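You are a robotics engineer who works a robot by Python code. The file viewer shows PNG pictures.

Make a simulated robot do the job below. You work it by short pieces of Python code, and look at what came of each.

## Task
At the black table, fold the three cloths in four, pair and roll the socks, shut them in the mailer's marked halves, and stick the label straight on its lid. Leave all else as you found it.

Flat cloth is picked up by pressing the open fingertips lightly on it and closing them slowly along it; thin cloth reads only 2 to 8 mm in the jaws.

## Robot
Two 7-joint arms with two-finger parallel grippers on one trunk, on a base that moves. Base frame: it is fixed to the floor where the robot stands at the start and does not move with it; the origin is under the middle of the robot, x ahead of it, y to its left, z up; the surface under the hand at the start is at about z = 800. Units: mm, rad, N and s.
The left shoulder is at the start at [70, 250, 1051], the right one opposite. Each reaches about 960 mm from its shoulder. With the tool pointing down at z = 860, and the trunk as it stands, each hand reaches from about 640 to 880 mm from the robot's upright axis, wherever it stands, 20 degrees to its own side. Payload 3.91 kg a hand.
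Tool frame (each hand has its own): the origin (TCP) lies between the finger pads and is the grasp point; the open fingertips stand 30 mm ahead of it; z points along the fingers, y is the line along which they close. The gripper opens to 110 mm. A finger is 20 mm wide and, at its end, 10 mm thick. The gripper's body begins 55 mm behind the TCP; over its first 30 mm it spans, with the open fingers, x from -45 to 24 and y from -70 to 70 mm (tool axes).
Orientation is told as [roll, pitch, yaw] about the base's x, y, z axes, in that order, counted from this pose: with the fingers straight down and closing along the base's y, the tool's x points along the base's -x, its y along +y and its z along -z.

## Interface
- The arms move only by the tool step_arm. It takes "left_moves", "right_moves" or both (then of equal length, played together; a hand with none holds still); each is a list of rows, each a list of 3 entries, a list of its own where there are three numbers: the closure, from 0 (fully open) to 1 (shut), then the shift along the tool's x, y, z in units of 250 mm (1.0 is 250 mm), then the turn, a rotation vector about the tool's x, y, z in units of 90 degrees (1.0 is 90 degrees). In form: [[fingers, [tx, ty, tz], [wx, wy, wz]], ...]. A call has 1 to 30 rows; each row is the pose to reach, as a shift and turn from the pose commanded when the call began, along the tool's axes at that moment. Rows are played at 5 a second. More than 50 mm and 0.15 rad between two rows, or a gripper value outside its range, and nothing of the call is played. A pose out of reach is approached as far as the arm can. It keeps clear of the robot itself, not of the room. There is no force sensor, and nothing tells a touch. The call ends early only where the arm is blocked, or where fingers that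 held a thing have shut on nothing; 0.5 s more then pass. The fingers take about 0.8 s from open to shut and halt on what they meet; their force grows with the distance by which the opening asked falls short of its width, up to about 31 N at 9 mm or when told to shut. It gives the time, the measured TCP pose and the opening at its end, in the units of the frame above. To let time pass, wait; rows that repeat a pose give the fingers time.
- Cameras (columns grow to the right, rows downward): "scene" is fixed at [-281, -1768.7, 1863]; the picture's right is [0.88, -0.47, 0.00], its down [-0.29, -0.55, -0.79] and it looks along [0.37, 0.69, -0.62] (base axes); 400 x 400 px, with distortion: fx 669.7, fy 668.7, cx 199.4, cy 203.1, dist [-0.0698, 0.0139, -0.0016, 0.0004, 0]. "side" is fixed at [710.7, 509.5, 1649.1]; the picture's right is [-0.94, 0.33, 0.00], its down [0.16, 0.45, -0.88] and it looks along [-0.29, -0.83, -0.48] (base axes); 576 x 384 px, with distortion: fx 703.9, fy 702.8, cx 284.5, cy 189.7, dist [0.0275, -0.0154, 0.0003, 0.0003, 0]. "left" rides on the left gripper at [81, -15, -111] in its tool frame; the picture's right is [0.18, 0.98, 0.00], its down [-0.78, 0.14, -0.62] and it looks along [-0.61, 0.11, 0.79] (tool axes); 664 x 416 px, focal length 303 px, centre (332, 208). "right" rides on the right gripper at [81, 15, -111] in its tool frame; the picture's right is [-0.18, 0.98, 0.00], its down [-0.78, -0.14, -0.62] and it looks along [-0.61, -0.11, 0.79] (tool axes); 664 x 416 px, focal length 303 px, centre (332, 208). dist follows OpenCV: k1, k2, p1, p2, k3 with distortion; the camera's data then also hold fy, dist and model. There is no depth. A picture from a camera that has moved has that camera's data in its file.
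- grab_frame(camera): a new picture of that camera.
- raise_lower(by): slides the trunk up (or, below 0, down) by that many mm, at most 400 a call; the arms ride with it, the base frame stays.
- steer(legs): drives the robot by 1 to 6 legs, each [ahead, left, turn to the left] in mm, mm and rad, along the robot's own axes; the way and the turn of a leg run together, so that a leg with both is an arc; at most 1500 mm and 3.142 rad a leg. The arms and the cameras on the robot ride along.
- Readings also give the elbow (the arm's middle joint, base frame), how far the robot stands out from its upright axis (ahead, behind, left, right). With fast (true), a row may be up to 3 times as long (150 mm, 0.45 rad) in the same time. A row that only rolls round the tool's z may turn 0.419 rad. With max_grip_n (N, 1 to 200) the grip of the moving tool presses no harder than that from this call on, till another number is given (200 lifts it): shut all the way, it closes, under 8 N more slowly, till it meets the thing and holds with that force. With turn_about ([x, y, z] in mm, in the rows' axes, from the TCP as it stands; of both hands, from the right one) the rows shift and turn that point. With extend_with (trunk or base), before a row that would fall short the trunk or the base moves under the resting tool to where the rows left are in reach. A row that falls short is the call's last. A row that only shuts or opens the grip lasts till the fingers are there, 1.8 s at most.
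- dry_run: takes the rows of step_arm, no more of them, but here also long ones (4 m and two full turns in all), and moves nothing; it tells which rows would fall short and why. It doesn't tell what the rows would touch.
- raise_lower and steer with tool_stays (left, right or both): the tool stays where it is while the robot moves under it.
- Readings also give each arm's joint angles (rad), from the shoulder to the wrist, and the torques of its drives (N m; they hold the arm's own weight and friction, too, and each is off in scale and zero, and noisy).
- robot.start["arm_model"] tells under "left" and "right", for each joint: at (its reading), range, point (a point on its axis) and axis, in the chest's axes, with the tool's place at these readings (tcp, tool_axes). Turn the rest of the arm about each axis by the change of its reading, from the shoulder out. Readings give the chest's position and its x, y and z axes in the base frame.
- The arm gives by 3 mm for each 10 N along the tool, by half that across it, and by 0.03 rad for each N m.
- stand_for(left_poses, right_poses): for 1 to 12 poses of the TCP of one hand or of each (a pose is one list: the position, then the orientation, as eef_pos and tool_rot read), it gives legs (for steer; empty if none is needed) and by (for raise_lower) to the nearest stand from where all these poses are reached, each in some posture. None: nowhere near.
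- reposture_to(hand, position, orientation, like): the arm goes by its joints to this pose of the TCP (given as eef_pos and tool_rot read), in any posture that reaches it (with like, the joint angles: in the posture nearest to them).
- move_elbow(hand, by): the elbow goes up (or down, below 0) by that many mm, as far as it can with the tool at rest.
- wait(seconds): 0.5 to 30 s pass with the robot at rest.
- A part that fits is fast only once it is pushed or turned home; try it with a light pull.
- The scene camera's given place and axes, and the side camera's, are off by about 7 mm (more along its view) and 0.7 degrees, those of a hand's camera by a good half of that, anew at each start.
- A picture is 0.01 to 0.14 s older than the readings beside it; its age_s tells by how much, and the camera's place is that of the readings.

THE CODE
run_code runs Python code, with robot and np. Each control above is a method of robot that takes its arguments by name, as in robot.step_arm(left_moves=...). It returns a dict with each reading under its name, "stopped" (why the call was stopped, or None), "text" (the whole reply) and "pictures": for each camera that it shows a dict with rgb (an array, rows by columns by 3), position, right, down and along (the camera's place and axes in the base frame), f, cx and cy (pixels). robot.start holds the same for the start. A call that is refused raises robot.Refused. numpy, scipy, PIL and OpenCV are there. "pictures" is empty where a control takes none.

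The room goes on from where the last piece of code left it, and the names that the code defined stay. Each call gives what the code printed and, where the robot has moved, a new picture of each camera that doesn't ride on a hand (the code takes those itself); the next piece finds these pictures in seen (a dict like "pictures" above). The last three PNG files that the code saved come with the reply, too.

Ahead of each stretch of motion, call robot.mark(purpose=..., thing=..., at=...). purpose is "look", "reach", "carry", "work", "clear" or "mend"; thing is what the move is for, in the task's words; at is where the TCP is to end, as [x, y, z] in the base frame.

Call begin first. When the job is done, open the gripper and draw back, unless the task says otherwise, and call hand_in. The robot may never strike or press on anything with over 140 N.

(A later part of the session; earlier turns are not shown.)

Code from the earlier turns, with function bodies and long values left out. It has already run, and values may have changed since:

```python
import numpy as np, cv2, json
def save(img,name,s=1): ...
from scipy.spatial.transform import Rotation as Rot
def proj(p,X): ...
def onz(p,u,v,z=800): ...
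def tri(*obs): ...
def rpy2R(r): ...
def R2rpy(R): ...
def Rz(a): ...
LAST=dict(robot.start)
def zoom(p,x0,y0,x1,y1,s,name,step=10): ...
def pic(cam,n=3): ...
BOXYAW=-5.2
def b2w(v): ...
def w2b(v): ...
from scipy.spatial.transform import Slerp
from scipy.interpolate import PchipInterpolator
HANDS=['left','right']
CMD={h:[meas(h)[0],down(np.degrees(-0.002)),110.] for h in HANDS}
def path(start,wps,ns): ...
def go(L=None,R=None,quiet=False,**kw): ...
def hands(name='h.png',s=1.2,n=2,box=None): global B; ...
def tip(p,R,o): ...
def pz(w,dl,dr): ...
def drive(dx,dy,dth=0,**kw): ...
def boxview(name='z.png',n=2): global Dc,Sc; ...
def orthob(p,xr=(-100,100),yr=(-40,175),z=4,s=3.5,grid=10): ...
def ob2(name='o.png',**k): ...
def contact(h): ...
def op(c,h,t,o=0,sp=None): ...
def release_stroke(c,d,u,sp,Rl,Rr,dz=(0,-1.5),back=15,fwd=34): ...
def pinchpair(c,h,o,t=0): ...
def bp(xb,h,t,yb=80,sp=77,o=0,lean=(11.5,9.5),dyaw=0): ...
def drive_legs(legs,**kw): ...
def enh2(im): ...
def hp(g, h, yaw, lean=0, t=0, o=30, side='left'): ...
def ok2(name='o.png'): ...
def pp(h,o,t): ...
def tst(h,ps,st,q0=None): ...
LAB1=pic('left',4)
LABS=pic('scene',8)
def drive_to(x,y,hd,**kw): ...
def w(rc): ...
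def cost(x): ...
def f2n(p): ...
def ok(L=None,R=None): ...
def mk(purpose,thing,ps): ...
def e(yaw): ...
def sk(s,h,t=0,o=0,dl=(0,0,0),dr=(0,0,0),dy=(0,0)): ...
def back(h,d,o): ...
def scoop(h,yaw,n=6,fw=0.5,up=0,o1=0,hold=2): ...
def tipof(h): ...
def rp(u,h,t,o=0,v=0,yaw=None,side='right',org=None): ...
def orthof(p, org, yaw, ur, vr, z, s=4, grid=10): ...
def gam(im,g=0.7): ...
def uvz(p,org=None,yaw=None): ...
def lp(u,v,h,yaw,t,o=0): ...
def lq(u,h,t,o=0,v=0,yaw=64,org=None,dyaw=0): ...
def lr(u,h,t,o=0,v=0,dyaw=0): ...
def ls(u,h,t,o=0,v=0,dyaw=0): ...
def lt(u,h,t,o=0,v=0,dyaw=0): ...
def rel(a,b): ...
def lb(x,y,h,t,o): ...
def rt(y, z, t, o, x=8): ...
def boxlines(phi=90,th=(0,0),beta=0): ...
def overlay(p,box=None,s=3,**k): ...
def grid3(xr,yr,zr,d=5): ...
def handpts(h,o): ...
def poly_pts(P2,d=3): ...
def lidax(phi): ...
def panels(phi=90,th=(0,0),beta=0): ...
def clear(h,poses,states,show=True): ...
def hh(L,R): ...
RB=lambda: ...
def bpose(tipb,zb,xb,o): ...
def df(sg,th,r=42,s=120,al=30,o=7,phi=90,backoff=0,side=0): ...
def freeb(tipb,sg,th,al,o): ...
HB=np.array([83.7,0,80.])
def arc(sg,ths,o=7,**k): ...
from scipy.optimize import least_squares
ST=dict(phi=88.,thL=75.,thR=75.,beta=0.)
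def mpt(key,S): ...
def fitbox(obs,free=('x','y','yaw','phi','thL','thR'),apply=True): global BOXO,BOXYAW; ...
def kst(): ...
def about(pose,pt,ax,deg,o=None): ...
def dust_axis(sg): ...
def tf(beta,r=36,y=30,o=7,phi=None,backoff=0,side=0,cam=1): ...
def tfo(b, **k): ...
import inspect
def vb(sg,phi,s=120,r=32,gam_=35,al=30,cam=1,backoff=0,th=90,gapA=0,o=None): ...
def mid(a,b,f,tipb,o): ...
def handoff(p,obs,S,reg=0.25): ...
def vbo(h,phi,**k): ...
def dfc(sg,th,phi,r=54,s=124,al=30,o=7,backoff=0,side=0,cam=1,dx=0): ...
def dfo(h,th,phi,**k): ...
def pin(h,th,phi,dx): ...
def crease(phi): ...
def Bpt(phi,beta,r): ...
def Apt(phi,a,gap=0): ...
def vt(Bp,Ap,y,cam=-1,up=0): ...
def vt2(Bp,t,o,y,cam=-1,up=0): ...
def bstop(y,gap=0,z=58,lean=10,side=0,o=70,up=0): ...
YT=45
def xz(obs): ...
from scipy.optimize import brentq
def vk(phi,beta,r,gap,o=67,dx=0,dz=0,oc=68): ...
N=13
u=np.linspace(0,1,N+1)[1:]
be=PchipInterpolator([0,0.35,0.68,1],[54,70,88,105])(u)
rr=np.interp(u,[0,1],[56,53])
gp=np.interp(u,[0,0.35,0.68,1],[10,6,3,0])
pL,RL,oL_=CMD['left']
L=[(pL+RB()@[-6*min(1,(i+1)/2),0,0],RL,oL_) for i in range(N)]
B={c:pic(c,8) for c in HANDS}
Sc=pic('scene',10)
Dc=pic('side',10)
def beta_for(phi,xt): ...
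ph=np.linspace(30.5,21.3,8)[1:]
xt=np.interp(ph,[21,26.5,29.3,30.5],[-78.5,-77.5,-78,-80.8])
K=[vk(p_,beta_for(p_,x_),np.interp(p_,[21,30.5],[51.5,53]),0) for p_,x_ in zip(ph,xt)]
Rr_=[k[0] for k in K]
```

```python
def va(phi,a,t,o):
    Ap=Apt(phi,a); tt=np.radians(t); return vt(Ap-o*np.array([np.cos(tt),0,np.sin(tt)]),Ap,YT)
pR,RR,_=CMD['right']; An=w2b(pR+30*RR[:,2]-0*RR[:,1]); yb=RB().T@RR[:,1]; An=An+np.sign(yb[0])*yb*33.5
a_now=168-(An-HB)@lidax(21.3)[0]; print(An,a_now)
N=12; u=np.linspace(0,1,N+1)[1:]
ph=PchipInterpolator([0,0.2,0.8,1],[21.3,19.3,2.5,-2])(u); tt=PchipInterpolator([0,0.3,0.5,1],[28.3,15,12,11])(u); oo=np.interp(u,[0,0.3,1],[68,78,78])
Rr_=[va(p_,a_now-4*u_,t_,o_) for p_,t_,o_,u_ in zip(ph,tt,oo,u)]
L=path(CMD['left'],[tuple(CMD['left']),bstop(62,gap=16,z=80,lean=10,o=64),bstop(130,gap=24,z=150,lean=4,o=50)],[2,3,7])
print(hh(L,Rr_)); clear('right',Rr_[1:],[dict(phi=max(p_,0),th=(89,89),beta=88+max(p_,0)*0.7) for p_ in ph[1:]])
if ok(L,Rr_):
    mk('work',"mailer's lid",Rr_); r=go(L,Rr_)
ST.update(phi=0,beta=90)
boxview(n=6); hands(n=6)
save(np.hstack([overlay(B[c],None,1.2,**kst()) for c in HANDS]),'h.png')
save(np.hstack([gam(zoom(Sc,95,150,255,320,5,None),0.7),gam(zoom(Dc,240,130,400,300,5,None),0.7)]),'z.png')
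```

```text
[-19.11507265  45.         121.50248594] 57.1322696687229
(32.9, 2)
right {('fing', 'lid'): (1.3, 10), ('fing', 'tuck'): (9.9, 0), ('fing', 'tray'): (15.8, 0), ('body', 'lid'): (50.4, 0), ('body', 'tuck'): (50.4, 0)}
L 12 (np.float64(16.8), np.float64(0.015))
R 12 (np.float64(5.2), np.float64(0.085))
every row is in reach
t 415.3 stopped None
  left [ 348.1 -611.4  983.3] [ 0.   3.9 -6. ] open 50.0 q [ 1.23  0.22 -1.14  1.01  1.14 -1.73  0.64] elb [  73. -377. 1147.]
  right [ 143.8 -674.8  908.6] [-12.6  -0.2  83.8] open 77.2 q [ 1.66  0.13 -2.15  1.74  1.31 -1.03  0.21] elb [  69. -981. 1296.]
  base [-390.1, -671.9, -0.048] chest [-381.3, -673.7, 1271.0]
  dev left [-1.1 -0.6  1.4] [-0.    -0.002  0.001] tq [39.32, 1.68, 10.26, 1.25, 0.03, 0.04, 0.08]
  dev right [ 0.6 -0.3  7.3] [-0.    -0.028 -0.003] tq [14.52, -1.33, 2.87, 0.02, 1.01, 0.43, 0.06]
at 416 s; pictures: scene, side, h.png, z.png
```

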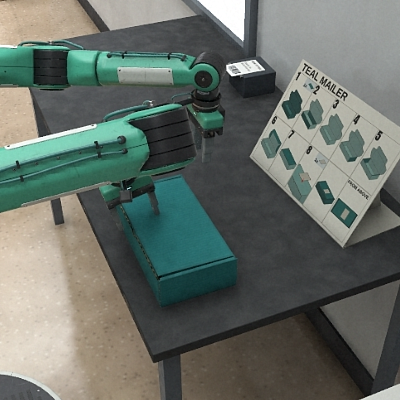

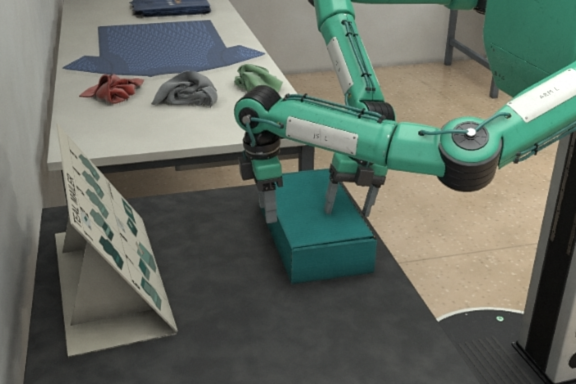

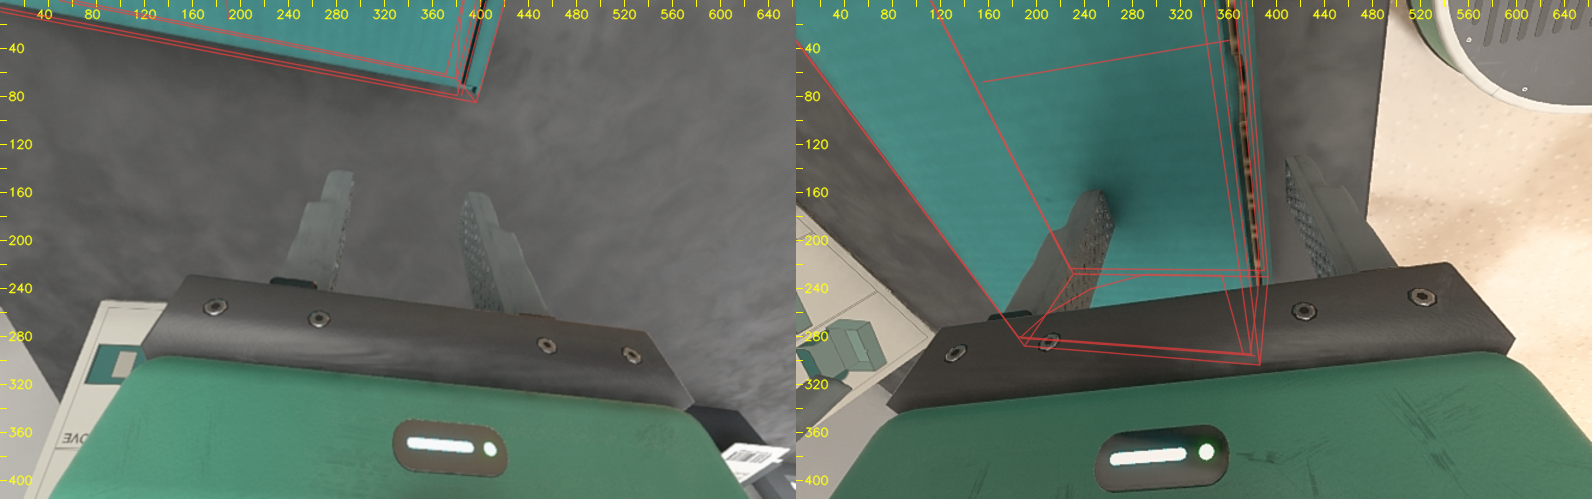

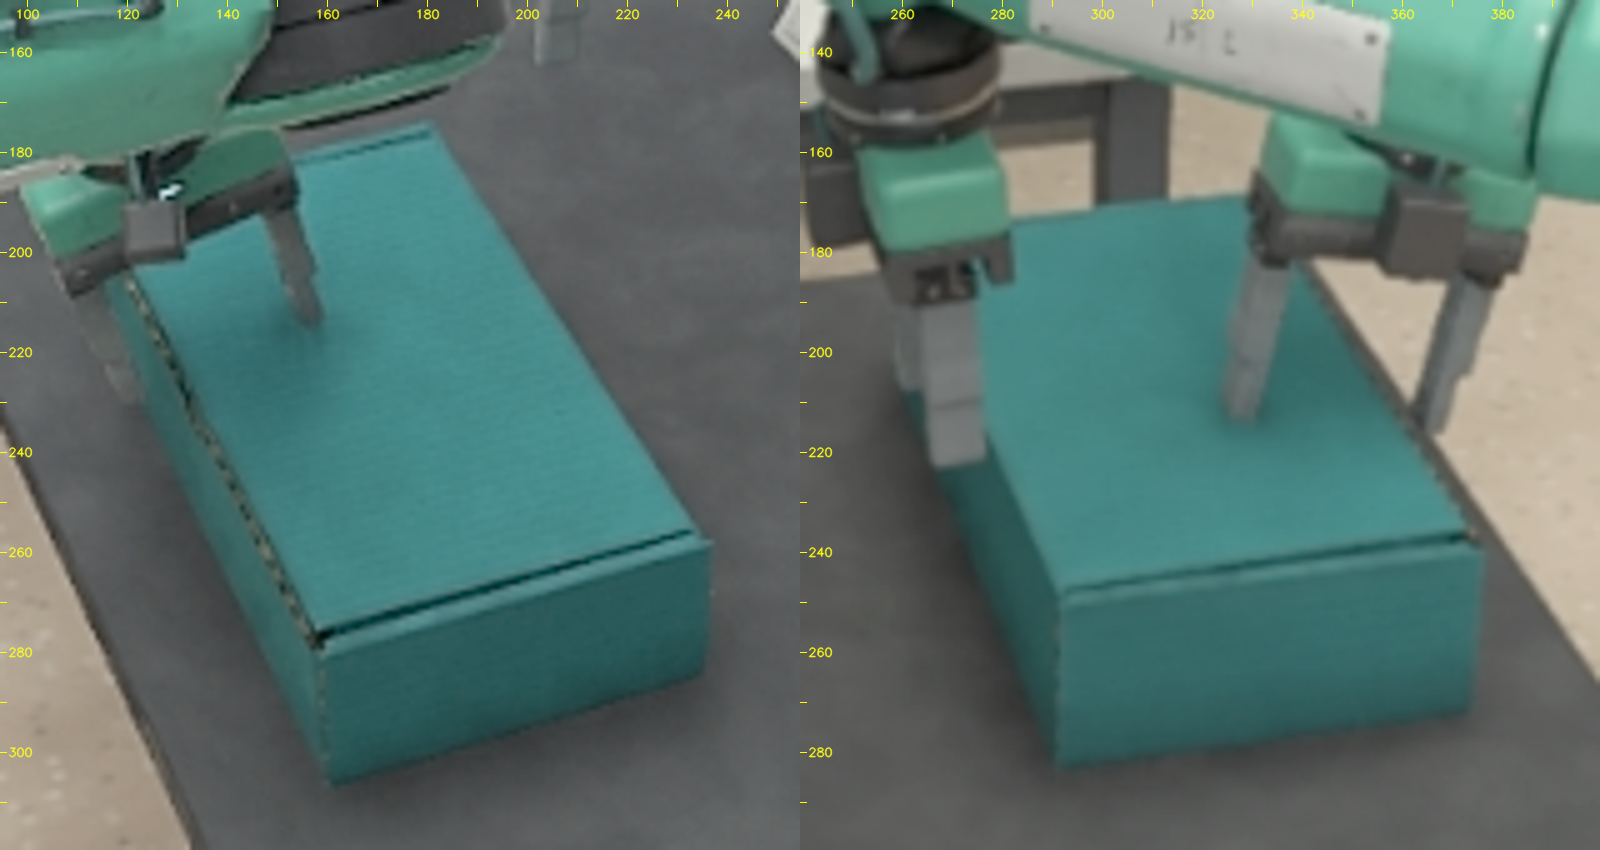

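```python
Sp=pic('scene',12); Dp=pic('side',12); Bp_={c:pic(c,8) for c in HANDS}
save(np.hstack([gam(zoom(Sp,130,235,200,295,11,None),0.7),gam(zoom(Dp,330,200,400,260,11,None),0.7)]),'z.png')
save(gam(zoom(Bp_['right'],300,0,440,250,4,None),0.6),'h.png')
print(w2b(Bp_['right']['position']))
```

```text
[-111.4  -31.7  209.5]
at 416 s; pictures: z.png, h.png
```

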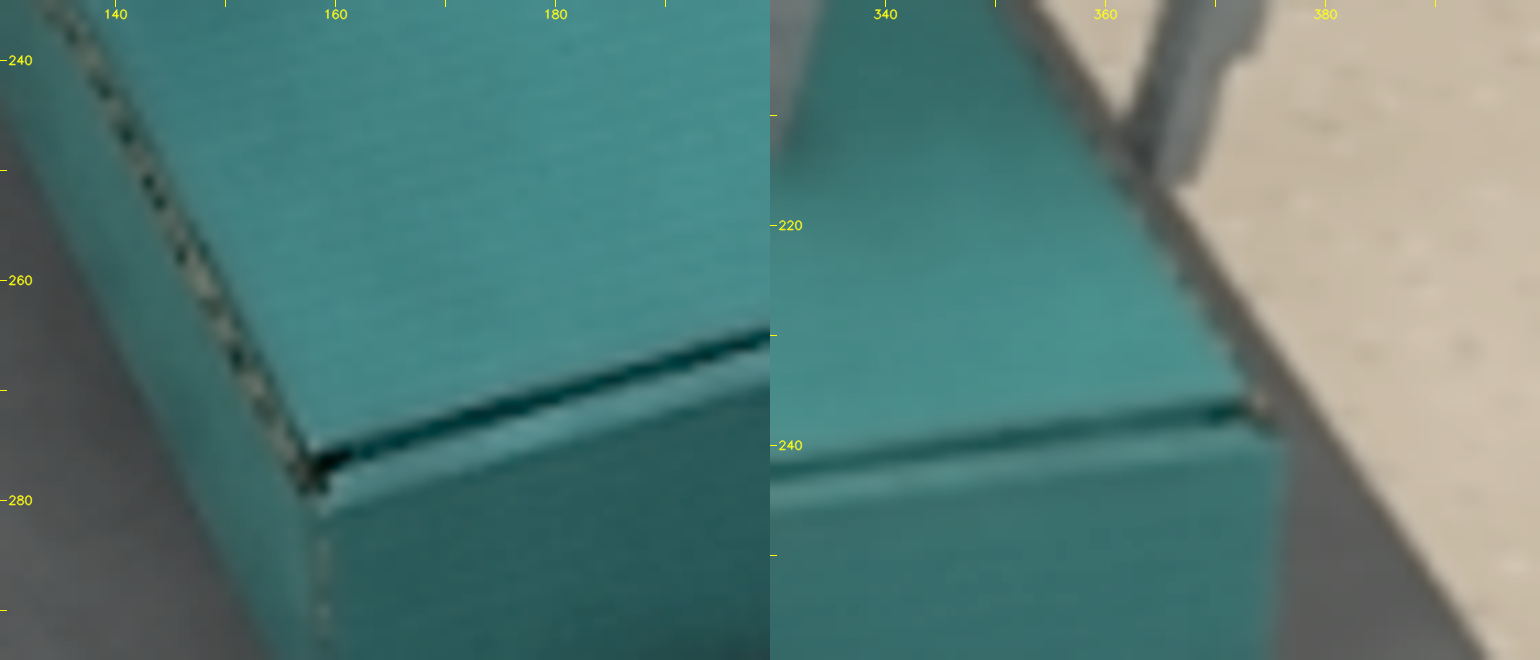

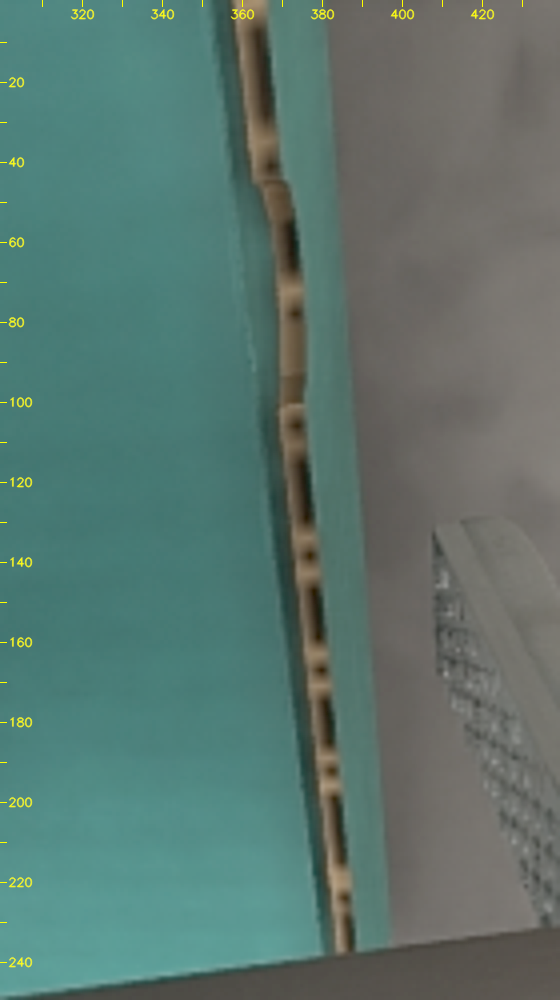

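```python
save(LAB1['rgb'],'h.png',2); print(LAB1['position'],LAB1['along'])
save(np.hstack([gam(zoom(Sp,210,45,290,110,10,None),0.7),gam(zoom(Bp_['left'],584,330,664,416,7.56,None),0.8)[:650]]),'z.png')
```

```text
[ 509.03630205  -32.80262225 1146.88514672] [-0.13767407 -0.60415937 -0.78488044]
at 416 s; pictures: h.png, z.png
```

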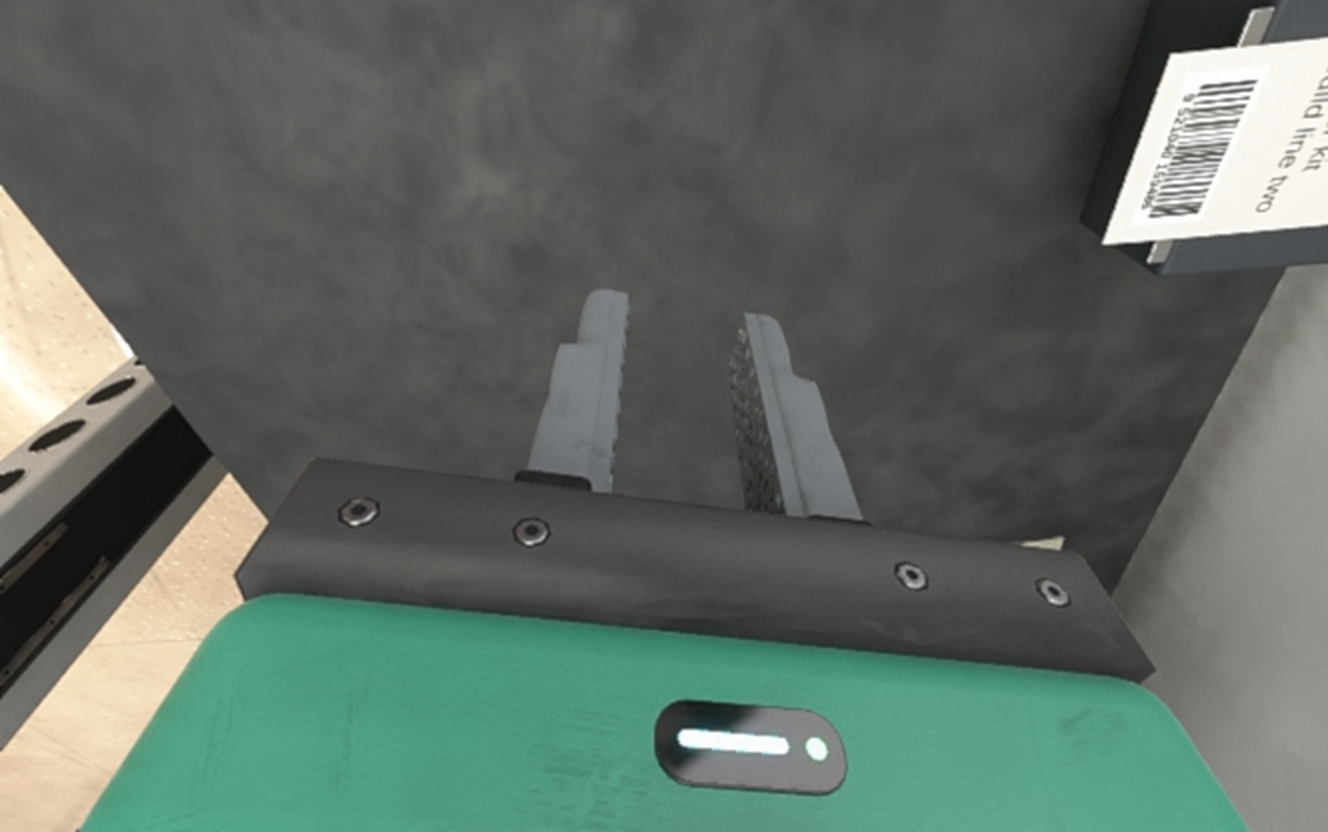

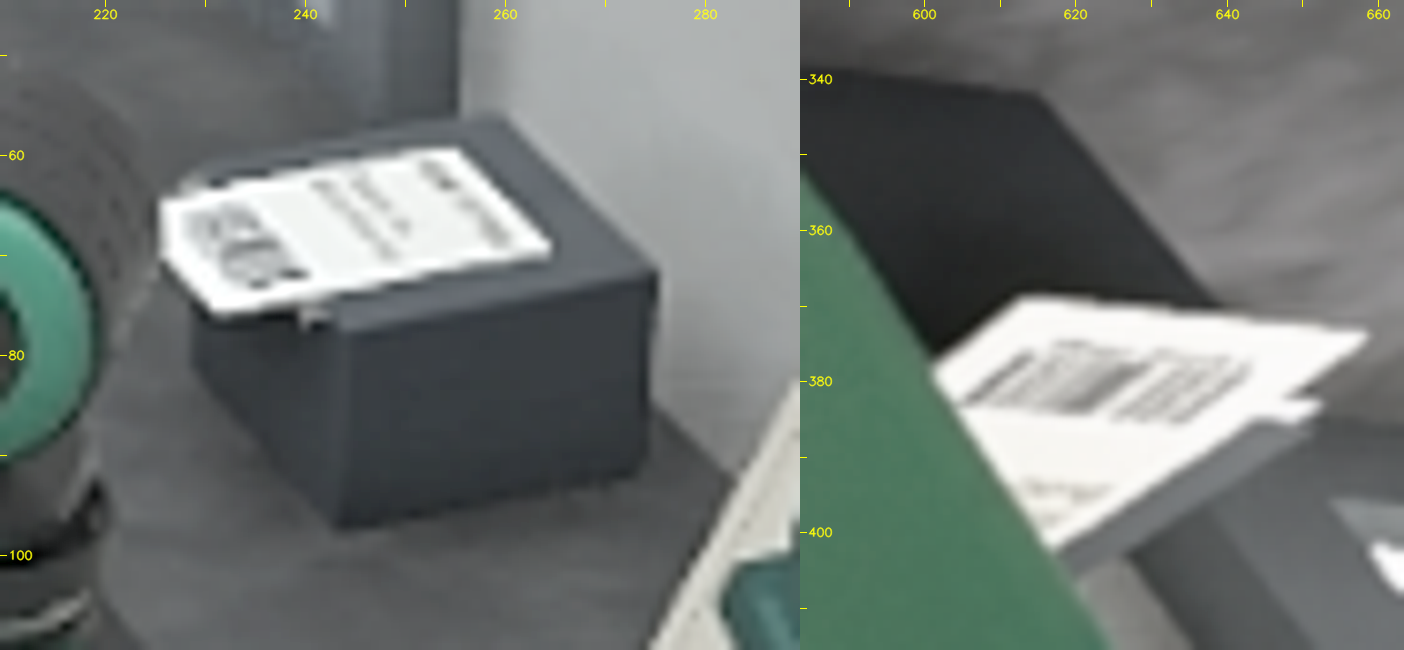

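```python
save(np.hstack([gam(zoom(LABS,210,45,290,110,10,None),0.9),gam(zoom(LAB1,530,0,664,145,4.5,None),0.8)[:650]]),'z.png')
```

```text
at 416 s; pictures: z.png
```

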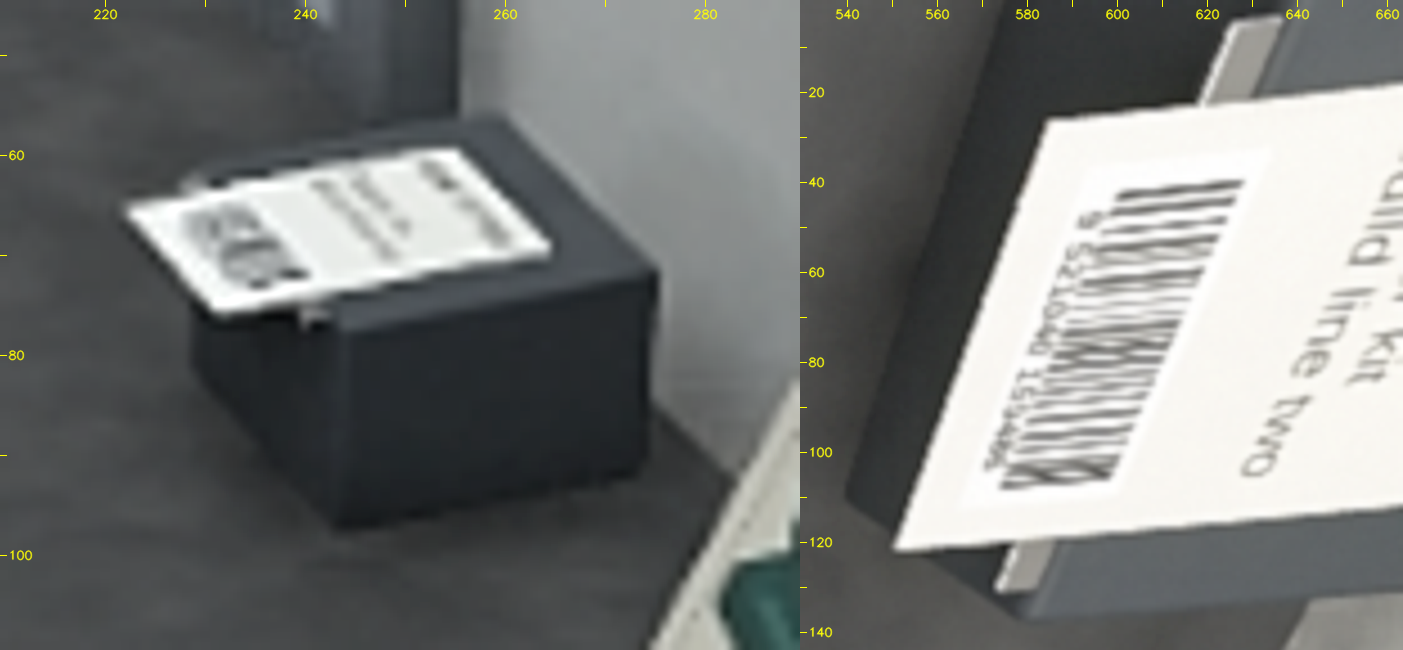

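```python
NL=tri((LAB1,584.3,26),(LABS,221.8,65.3),(Bp_['left'],658.5,374)); NR=tri((LAB1,550.3,121.7),(LABS,230.8,76),(Bp_['left'],612.3,368.8))
print('NL',NL,'NR',NR)
barR=tri((LAB1,573,131),(LABS,240,76.6)); barL=tri((LAB1,625,4),(LABS,227.5,63.2),(Bp_['left'],652.5,383.5)); print('bar',barR,barL)
print('block top FR',tri((LAB1,579.5,136.5),(LABS,243.5,77.7)),'bottom FR',tri((LAB1,540,109.5),(LABS,243.3,97.3)))
for z in (870,875,880):
    print(z,'FL',onz(LABS,255,59.2,z).round(1),'FR',onz(LABS,264.8,69.6,z).round(1),'block BR',onz(LABS,275,71.5,z).round(1),'BL',onz(LABS,259.5,56,z).round(1), 'NL',onz(LABS,221.8,65.3,z).round(1),'NR',onz(LABS,230.8,76,z).round(1))
```

```text
NL (array([ 692.2, -109.4,  876. ]), [0.9, 3.3, 2.7]) NR (array([ 682. , -185.9,  876.2]), [0.5, 2.5, 2.6])
bar (array([ 706.3, -201.5,  876.6]), [1.4, 1.4]) (array([ 718.2, -101.1,  875.2]), [0.7, 2.4, 2.1])
block top FR (array([ 714.4, -209.7,  875. ]), [0.9, 0.9]) bottom FR (array([ 715.6, -209.8,  804.8]), [2.3, 2.3])
870 FL [ 819.5 -109.7  870. ] FR [ 808.5 -186.1  870. ] block BR [ 830. -212.  870.] BL [844.9 -96.9 870. ] NL [702.7 -96.6 870. ] NR [ 691.6 -172.7  870. ]
875 FL [ 814.  -118.1  875. ] FR [ 803.  -194.2  875. ] block BR [ 824.4 -220.   875. ] BL [ 839.2 -105.4  875. ] NL [ 697.7 -105.1  875. ] NR [ 686.7 -180.9  875. ]
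880 FL [ 808.4 -126.6  880. ] FR [ 797.5 -202.2  880. ] block BR [ 818.8 -227.9  880. ] BL [ 833.5 -113.9  880. ] NL [ 692.7 -113.6  880. ] NR [ 681.8 -189.   880. ]
at 416 s; pictures: none, as the robot has not moved
```

```python
LM=np.array([687.1,-147.6,876.]); LYAW=-7.0
def lp(P,yaw,t,o,depth=0,up=0,cam=1):
    """hand along the label: pointing along yaw, t degrees down, closing vertically; P = middle of the label's near edge"""
    a=np.radians(t); ex=Rz(yaw)@[1,0,0.]; ey=Rz(yaw)@[0,1,0.]; z=ex*np.cos(a)-np.array([0,0,np.sin(a)]); x=cam*ey
    return tip(np.array(P,float)+z*depth+[0,0,up],np.c_[x,np.cross(z,x),z],o)
pick=lp(LM,LYAW,7,30,17); pre=lp(LM,LYAW,12,30,-70,10); lift=lp(LM,LYAW,25,0,10,50)
place=lp(b2w([-56,0,100]),BOXYAW,12,0,17); wd=lp(b2w([-56,0,100]),BOXYAW,15,20,-30)
press=hp(b2w([20,0,0]),82,BOXYAW,o=0)
def pl(p): return [*map(float,p[0]),*map(float,R2rpy(p[1]))] if 'R2rpy' in globals() else None
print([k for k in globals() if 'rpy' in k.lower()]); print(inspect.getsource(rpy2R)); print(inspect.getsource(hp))
for st in [(-260,-560,-25,1271),(-260,-560,-25,1200),(-280,-540,-20,1200),(-300,-520,-15,1200),(-290,-500,-10,1200),(-300,-560,-20,1150),(-250,-520,-5,1200),(-330,-480,-25,1200)]:
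    print(st,[(float(a),float(b),c,q[3],q[5]) for a,b,c,q in tst('left',[pre,pick,lift,place,wd],st,q0=[0.8,0.5,-1.0,1.0,-0.3,-0.8,0.])])
```

```text
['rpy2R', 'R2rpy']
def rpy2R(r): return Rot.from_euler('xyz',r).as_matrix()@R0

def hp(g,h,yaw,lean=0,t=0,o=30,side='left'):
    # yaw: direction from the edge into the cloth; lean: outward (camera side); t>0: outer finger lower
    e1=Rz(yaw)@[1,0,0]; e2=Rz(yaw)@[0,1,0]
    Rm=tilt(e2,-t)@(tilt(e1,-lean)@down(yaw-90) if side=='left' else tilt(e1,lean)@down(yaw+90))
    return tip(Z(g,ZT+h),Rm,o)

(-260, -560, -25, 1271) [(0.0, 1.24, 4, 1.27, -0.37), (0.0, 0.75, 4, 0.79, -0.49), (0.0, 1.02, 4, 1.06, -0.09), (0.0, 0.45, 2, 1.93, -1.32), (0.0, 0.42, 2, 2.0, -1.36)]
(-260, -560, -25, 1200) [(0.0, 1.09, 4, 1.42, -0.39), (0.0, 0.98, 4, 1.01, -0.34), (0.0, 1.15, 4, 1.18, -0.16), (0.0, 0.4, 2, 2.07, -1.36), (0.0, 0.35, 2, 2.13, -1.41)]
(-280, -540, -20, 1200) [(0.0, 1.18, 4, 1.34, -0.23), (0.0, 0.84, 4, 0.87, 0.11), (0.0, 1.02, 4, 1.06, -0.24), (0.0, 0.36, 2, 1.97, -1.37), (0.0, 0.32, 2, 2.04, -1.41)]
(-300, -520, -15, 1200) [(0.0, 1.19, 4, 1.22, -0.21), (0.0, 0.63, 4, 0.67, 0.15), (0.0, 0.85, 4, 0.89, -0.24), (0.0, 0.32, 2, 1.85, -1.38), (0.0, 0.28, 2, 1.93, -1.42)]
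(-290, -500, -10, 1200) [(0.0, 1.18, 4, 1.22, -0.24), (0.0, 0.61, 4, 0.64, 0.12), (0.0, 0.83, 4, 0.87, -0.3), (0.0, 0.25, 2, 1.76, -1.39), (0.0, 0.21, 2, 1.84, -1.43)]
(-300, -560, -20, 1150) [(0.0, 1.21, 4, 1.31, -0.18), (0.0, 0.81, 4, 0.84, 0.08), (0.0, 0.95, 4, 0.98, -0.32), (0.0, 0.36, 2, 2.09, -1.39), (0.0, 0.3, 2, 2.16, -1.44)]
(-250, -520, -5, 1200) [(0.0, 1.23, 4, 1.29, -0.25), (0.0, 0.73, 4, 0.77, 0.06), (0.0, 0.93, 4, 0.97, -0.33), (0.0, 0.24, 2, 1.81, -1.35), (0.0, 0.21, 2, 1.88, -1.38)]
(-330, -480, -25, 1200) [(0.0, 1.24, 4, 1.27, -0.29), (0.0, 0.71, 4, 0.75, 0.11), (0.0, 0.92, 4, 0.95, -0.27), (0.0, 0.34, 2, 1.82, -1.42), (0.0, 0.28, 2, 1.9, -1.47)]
at 416 s; pictures: none, as the robot has not moved
```

```python
pR,RR,oR_=CMD['right']
Rr_=[(pR+[0,0,dz]+RB()@[0,dy,0],RR,o) for dz,dy,o in ((5,0,78),(11,0,78),(22,-2,76),(38,-8,70),(55,-20,62))]
if ok(None,Rr_):
    mk('clear',"mailer's lid",Rr_); r=go(None,Rr_)
Sq=pic('scene',12); Dq=pic('side',12)
save(np.vstack([np.hstack([gam(zoom(a,130,240,240,295,7,None),0.7),gam(zoom(b,280,205,390,260,7,None),0.7)]) for a,b in ((Sp,Dp),(Sq,Dq))]),'z.png')
hands(n=4)
```

```text
R 5 (np.float64(20.8), np.float64(0.0))
every row is in reach
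t 417.6 stopped None
  left [ 349.2 -610.7  983.1] [ 0.  4. -6.] open 50.0 q [ 1.23  0.22 -1.14  1.01  1.14 -1.73  0.64] elb [  73. -376. 1147.]
  right [ 141.1 -694.9  957. ] [-11.   -0.1  83.9] open 62.2 q [ 1.75  0.21 -2.11  1.83  1.4  -1.06  0.16] elb [   60. -1010.  1331.]
  base [-390.2, -671.9, -0.048] chest [-379.6, -673.6, 1271.4]
  dev left [-0.   0.1  1.2] [0.    0.    0.001] tq [40.73, 2.31, 10.64, 1.07, 0.04, -0.02, 0.12]
  dev right [ 0.  -0.6  0.7] [ 0.002 -0.    -0.001] tq [22.52, 0.21, 8.46, -1.85, -0.17, -0.2, 0.17]
at 418 s; pictures: scene, side, z.png, h.png
```

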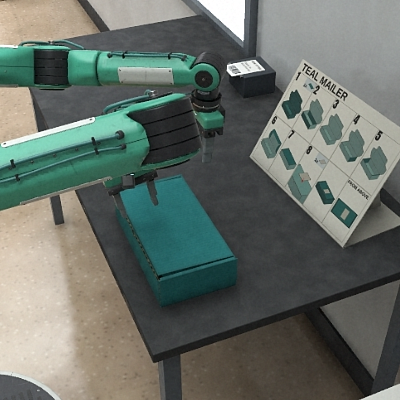

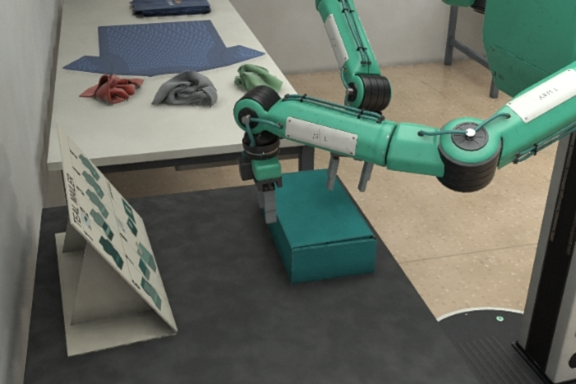

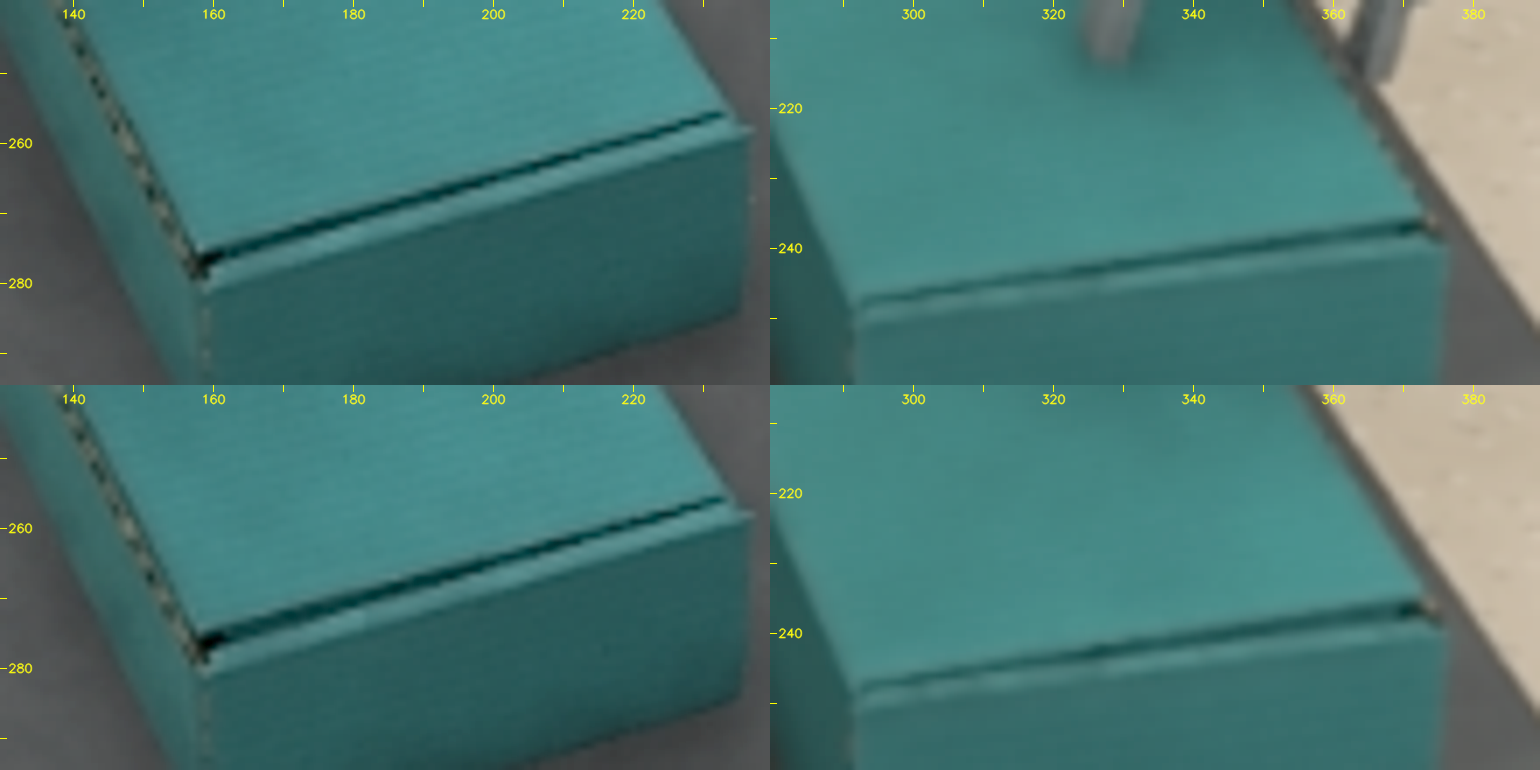

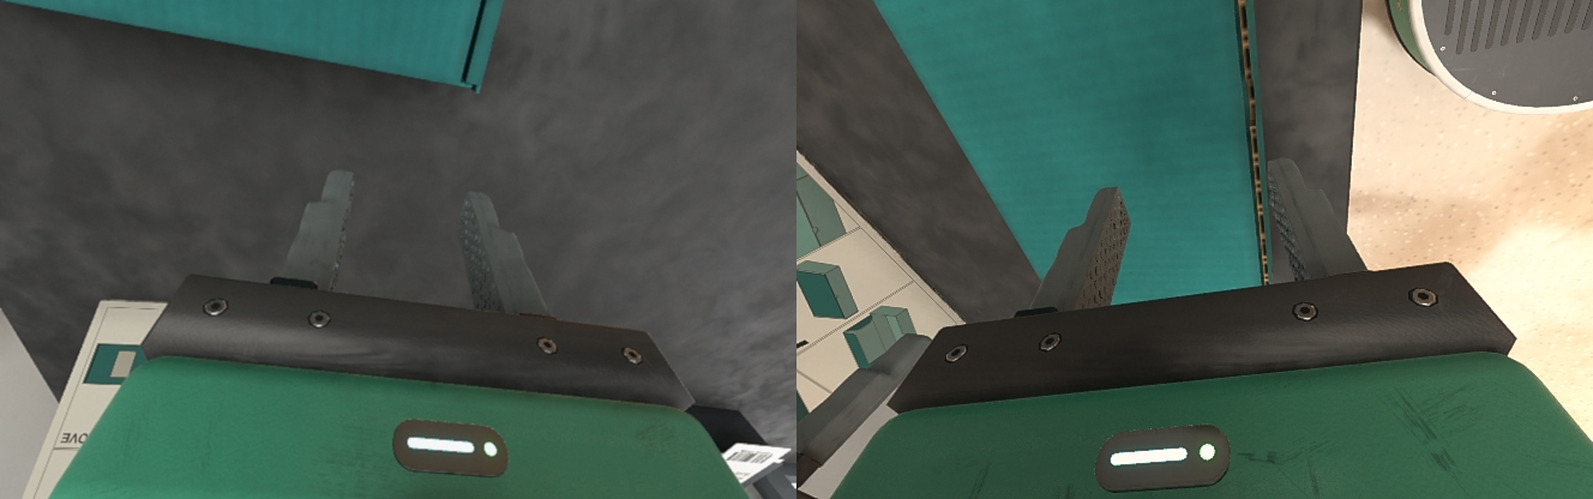

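```python
SA=(-250,-530,-14)
def to_now(pose,st):
    x0,y0,hd=LAST['robot x, y, heading']; T=Rz(np.degrees(hd)-st[2]); p,Rm,o=pose
    return (T@(np.array(p,float)-[st[0],st[1],0])+[x0,y0,0],T@Rm,o)
goalL=lp(LM,LYAW,14,30,-105,18); goalR=bpose((25,-120,175),(0,0,-1),(0,-1,0),30)
eL=to_now(goalL,SA); eR=to_now(goalR,SA); print(goalL[0],eL[0],goalR[0],eR[0])
N=18
def ease(a,b,N,lift=0):
    u=np.linspace(0,1,N+1)[1:]; s=0.55*u+0.45*(3*u**2-2*u**3); Rs=Slerp([0,1],Rot.from_matrix([a[1],b[1]]))(0.8*u+0.2*s).as_matrix()
    return [(np.array(a[0])*(1-k)+np.array(b[0])*k+[0,0,lift*np.sin(np.pi*k)],Rs[i],a[2]+(b[2]-a[2])*u[i]) for i,k in enumerate(s)]
L=ease(CMD['left'],eL,N,15); Rr_=ease(CMD['right'],eR,N,10)
clear('left',L[:8],kst()); clear('right',Rr_,kst())
good=ok(L,Rr_)
print(tst('left',[goalL,pick,place],(*SA,1271),q0=[0.8,0.5,-1.0,1.0,-0.3,-0.8,0.]))
```

```text
[ 557.08645598 -131.63634409  926.65945591] [ 323.66351086 -123.7384931   926.65945591] [ 225.36410038 -849.09651808 1007.        ] [ 138.28199615 -892.12805347 1007.        ]
left {}
right {('fing', 'lid'): (44.6, 0), ('fing', 'tuck'): (44.6, 0), ('fing', 'tray'): (44.8, 0)}
L 18 (np.float64(33.4), np.float64(0.109))
R 18 (np.float64(13.9), np.float64(0.016))
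every row is in reach
[(np.float64(0.0), np.float64(1.1), 4, [0.39, 1.1, -0.72, 1.42, -0.63, -0.29, 0.3]), (np.float64(0.0), np.float64(0.68), 4, [0.59, 0.47, 0.05, 0.71, -1.0, 0.27, -0.25]), (np.float64(0.0), np.float64(0.35), 2, [0.01, -0.05, -1.11, 1.77, -1.29, -1.32, -0.32])]
at 418 s; pictures: scene, side
```

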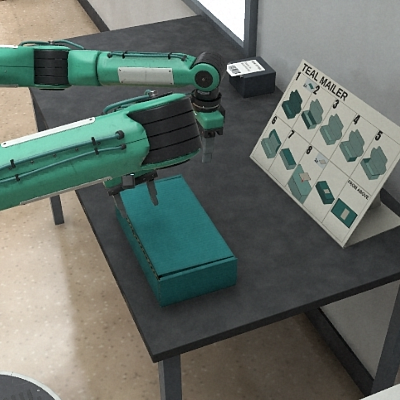

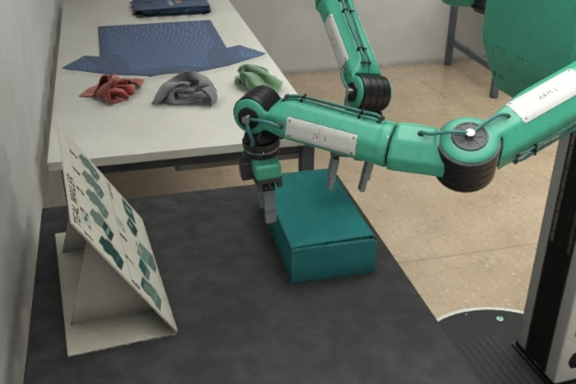

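```python
robot.mark(purpose='reach',thing='label',at=[round(float(v),1) for v in goalL[0]])
r=go(L,Rr_)
r=drive_to(*SA)
hands(n=6); Sc=pic('scene',6); Dc=pic('side',6)
for h in HANDS: print(h,tipof(h).round(1))
```

```text
t 422.4 stopped None
  left [ 323.6 -124.4  927.8] [ 76.1  -0.4 -85.8] open 28.9 q [ 0.79  1.22 -1.33  1.44 -0.83 -0.44  0.77] elb [-174.  -64. 1165.]
  right [ 137.9 -891.9 1007.3] [ 0.   0.  95.2] open 31.3 q [ 1.87  0.7  -2.16  1.94  1.65 -1.13 -0.55] elb [  -33. -1185.  1356.]
  base [-390.2, -671.9, -0.048] chest [-381.2, -672.8, 1272.1]
  dev left [-0.1 -0.7  1.1] [-0.007 -0.002 -0.001] tq [21.35, 23.67, 12.15, -0.94, -0.22, -0.59, 0.04]
  dev right [-0.4  0.2  0.3] [-0. -0.  0.] tq [20.91, -3.07, 8.64, -1.73, -0.14, -0.07, 0.1]
t 424.6 stopped None
  left [ 558.2 -130.2  928.2] [ 76.1   0.  -97.2] open 28.9 q [ 0.79  1.22 -1.33  1.45 -0.83 -0.45  0.76] elb [  83.   27. 1166.]
  right [ 225.5 -846.6 1007.8] [-0.1  0.  83.9] open 31.3 q [ 1.87  0.7  -2.16  1.94  1.65 -1.13 -0.55] elb [ 1.000e+00 -1.100e+03  1.357e+03]
  base [-243.5, -527.6, -0.245] chest [-240.5, -529.1, 1272.1]
left [ 587.1 -133.9  921. ]
right [ 225.6 -846.6  977.8]
at 425 s; pictures: scene, side, h.png
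```

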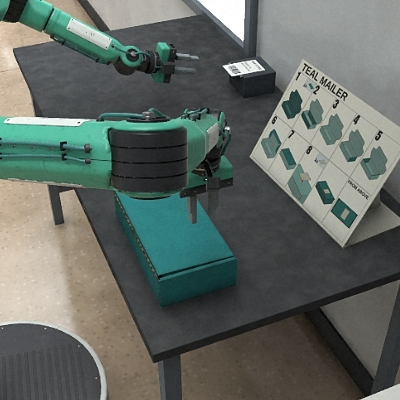

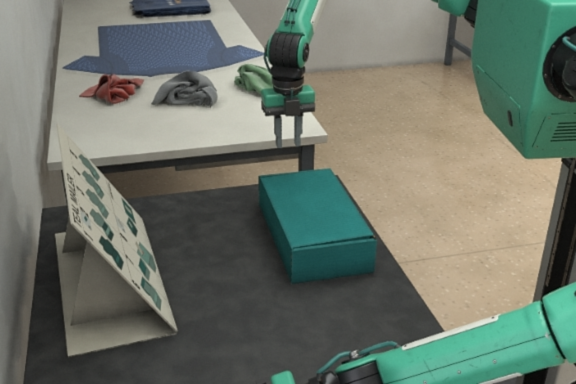

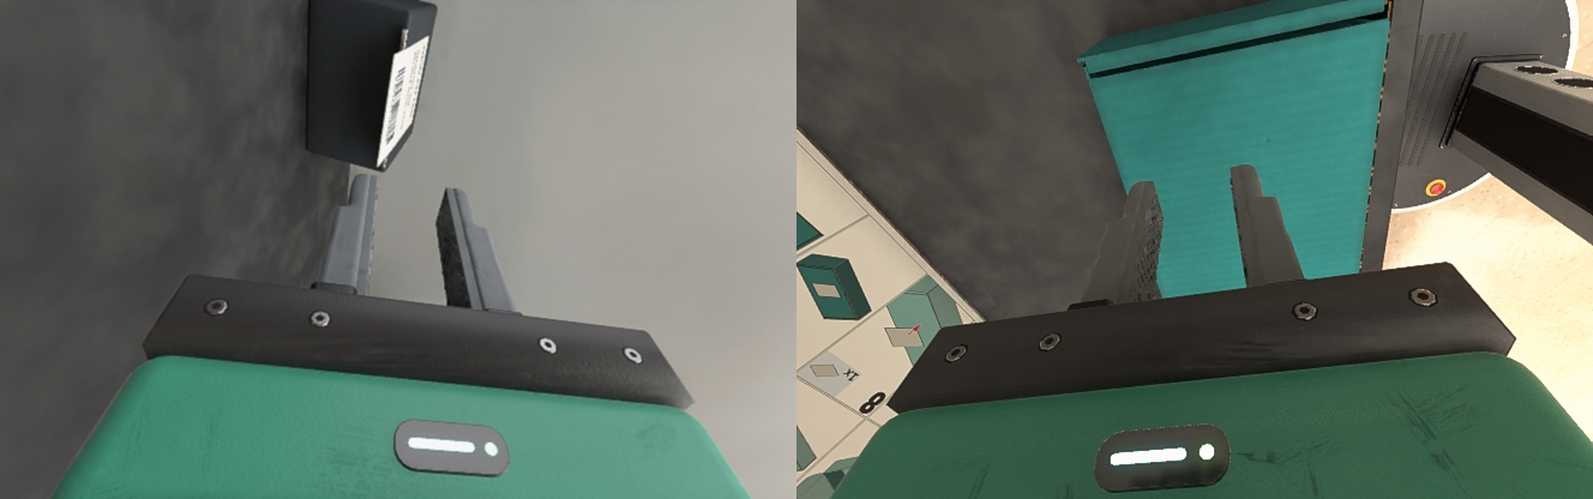

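```python
LAB2=pic('left',10)
save(gam(zoom(LAB2,240,0,390,160,6,None),0.7),'h.png')
for k,P in (('NL',NL[0]),('NR',NR[0]),('barL',barL[0]),('barR',barR[0])): print(k,proj(LAB2,P).round(1))
Sq2=pic('scene',12); Dq2=pic('side',12)
save(np.vstack([np.hstack([gam(zoom(a,130,240,240,295,7,None),0.7),gam(zoom(b,280,205,390,260,7,None),0.7)]) for a,b in ((Sq,Dq),(Sq2,Dq2))]),'z.png')
```

```text
NL [321.2  45.1]
NR [308.1 140.2]
barL [330.9  24.3]
barR [314.8 141.5]
at 425 s; pictures: h.png, z.png
```

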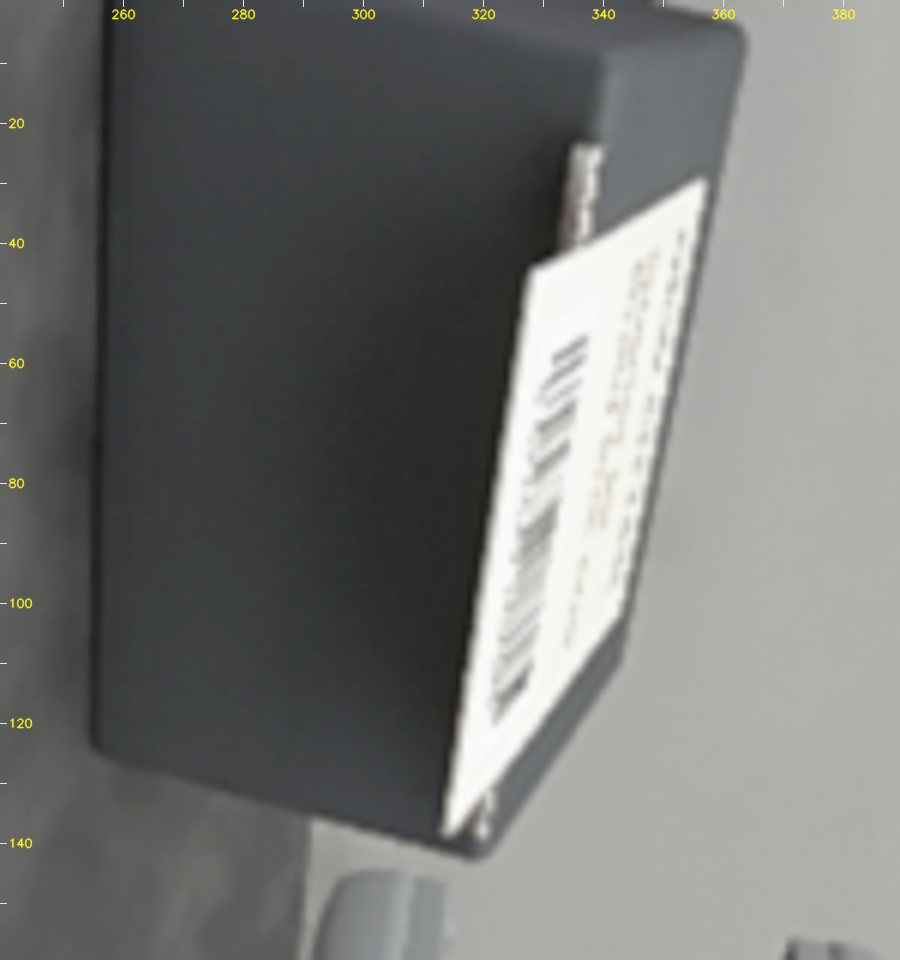

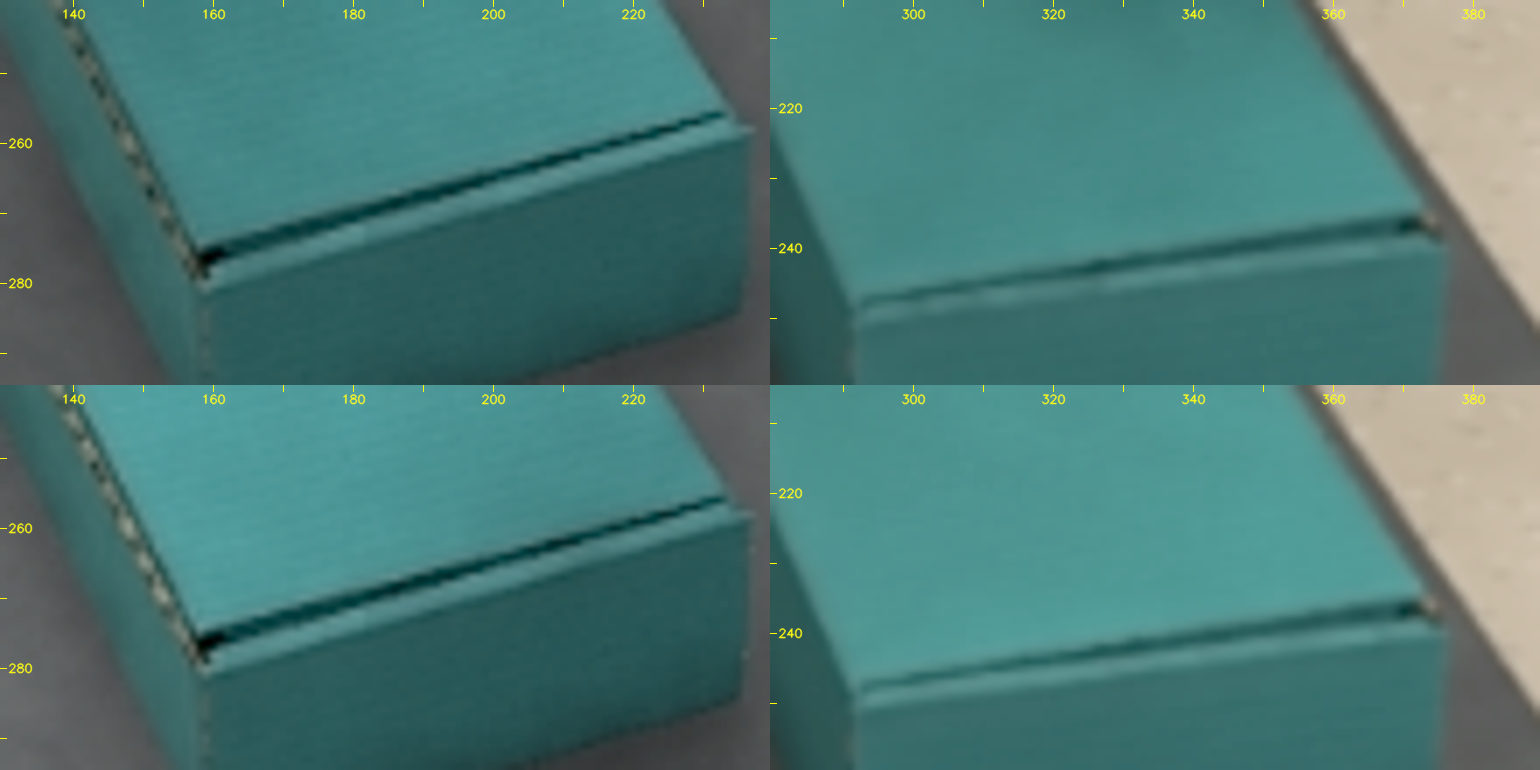

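```python
NL2=tri((LAB1,584.3,26),(LAB2,327.8,44.3),(LAB2,327.8,44.3)); NR2=tri((LAB1,550.3,121.7),(LAB2,313.2,139),(LAB2,313.2,139)); print(NL2,NR2)
print('FL',tri((LABS,255,59.2),(LAB2,357.5,29)),'FR',tri((LABS,264.8,69.6),(LAB2,343,101)))
def fitlabel(p,pts,x0,fix=None,W_=None):
    def res(v):
        c=v[:3]; Rm=Rz(v[3]); w,l=(v[4],v[5])
        C={'NL':[0,w/2,0],'NR':[0,-w/2,0],'FL':[l,w/2,0],'FR':[l,-w/2,0]}
        return np.r_[np.concatenate([proj(p,c+Rm@C[k])-uv for k,uv in pts.items()]),(v[4]-77)*1.0,(v[5]-117)*0.2]
    r=least_squares(res,[*x0,-7,77,117]); print(r.x.round(1),r.fun.round(1)); return r.x
v=fitlabel(LAB2,dict(NL=(327.8,44.3),NR=(313.2,139),FL=(357.5,29),FR=(343,101)),LM)
```

```text
(array([ 687.5, -106.9,  882. ]), [1.2, 0.6, 0.6]) (array([ 679.2, -182.2,  881.4]), [1.4, 0.7, 0.7])
FL (array([ 810.2, -123.7,  880.5]), [2.0, 2.0]) FR (array([ 799.8, -199.1,  880.4]), [2.1, 2.1])
[ 687.5 -145.7  881.1   -7.5   76.7  121.4] [ 0.4 -0.1  0.5  0.4 -0.7 -0.2 -0.6 -0.1 -0.3  0.9]
at 425 s; pictures: none, as the robot has not moved
```

```python
LM=np.array([686,-145.4,881.2]); LYAW=-7.3
g=lp(LM,LYAW,6,26,-15)
L=path(CMD['left'],[lp(LM,LYAW,9,28,-52,4),g],[4,4])
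if ok(L):
    mk('reach','label',[lp(LM,LYAW,6,0,17)]); r=go(L)
LAB3=pic('left',10); Sc=pic('scene',8)
save(gam(zoom(LAB3,250,0,430,260,4,None),0.7),'h.png'); save(gam(zoom(Sc,130,30,290,120,8,None),0.8),'z.png')
```

```text
L 8 (np.float64(16.1), np.float64(0.021))
every row is in reach
t 426.7 stopped None
  left [ 642.2 -139.7  885.2] [ 84.1   0.  -97.3] open 25.8 q [ 0.78  0.92 -1.25  0.97 -1.45 -0.44  1.29] elb [ 138.  -51. 1095.]
  right [ 225.8 -846.7 1007.5] [ 0.   0.  83.9] open 31.3 q [ 1.87  0.7  -2.16  1.94  1.65 -1.13 -0.55] elb [ 1.000e+00 -1.100e+03  1.357e+03]
  base [-243.6, -527.7, -0.245] chest [-239.8, -529.6, 1272.1]
  dev left [ 0.6  0.  -0.7] [-0.    -0.002 -0.001] tq [27.27, 20.8, 9.99, -0.73, -0.16, -1.13, 0.11]
  dev right [ 0.3 -0.1 -0.3] [0.    0.002 0.   ] tq [21.06, -1.98, 8.41, -1.17, -0.05, 0.01, 0.15]
at 427 s; pictures: scene, side, h.png, z.png
```

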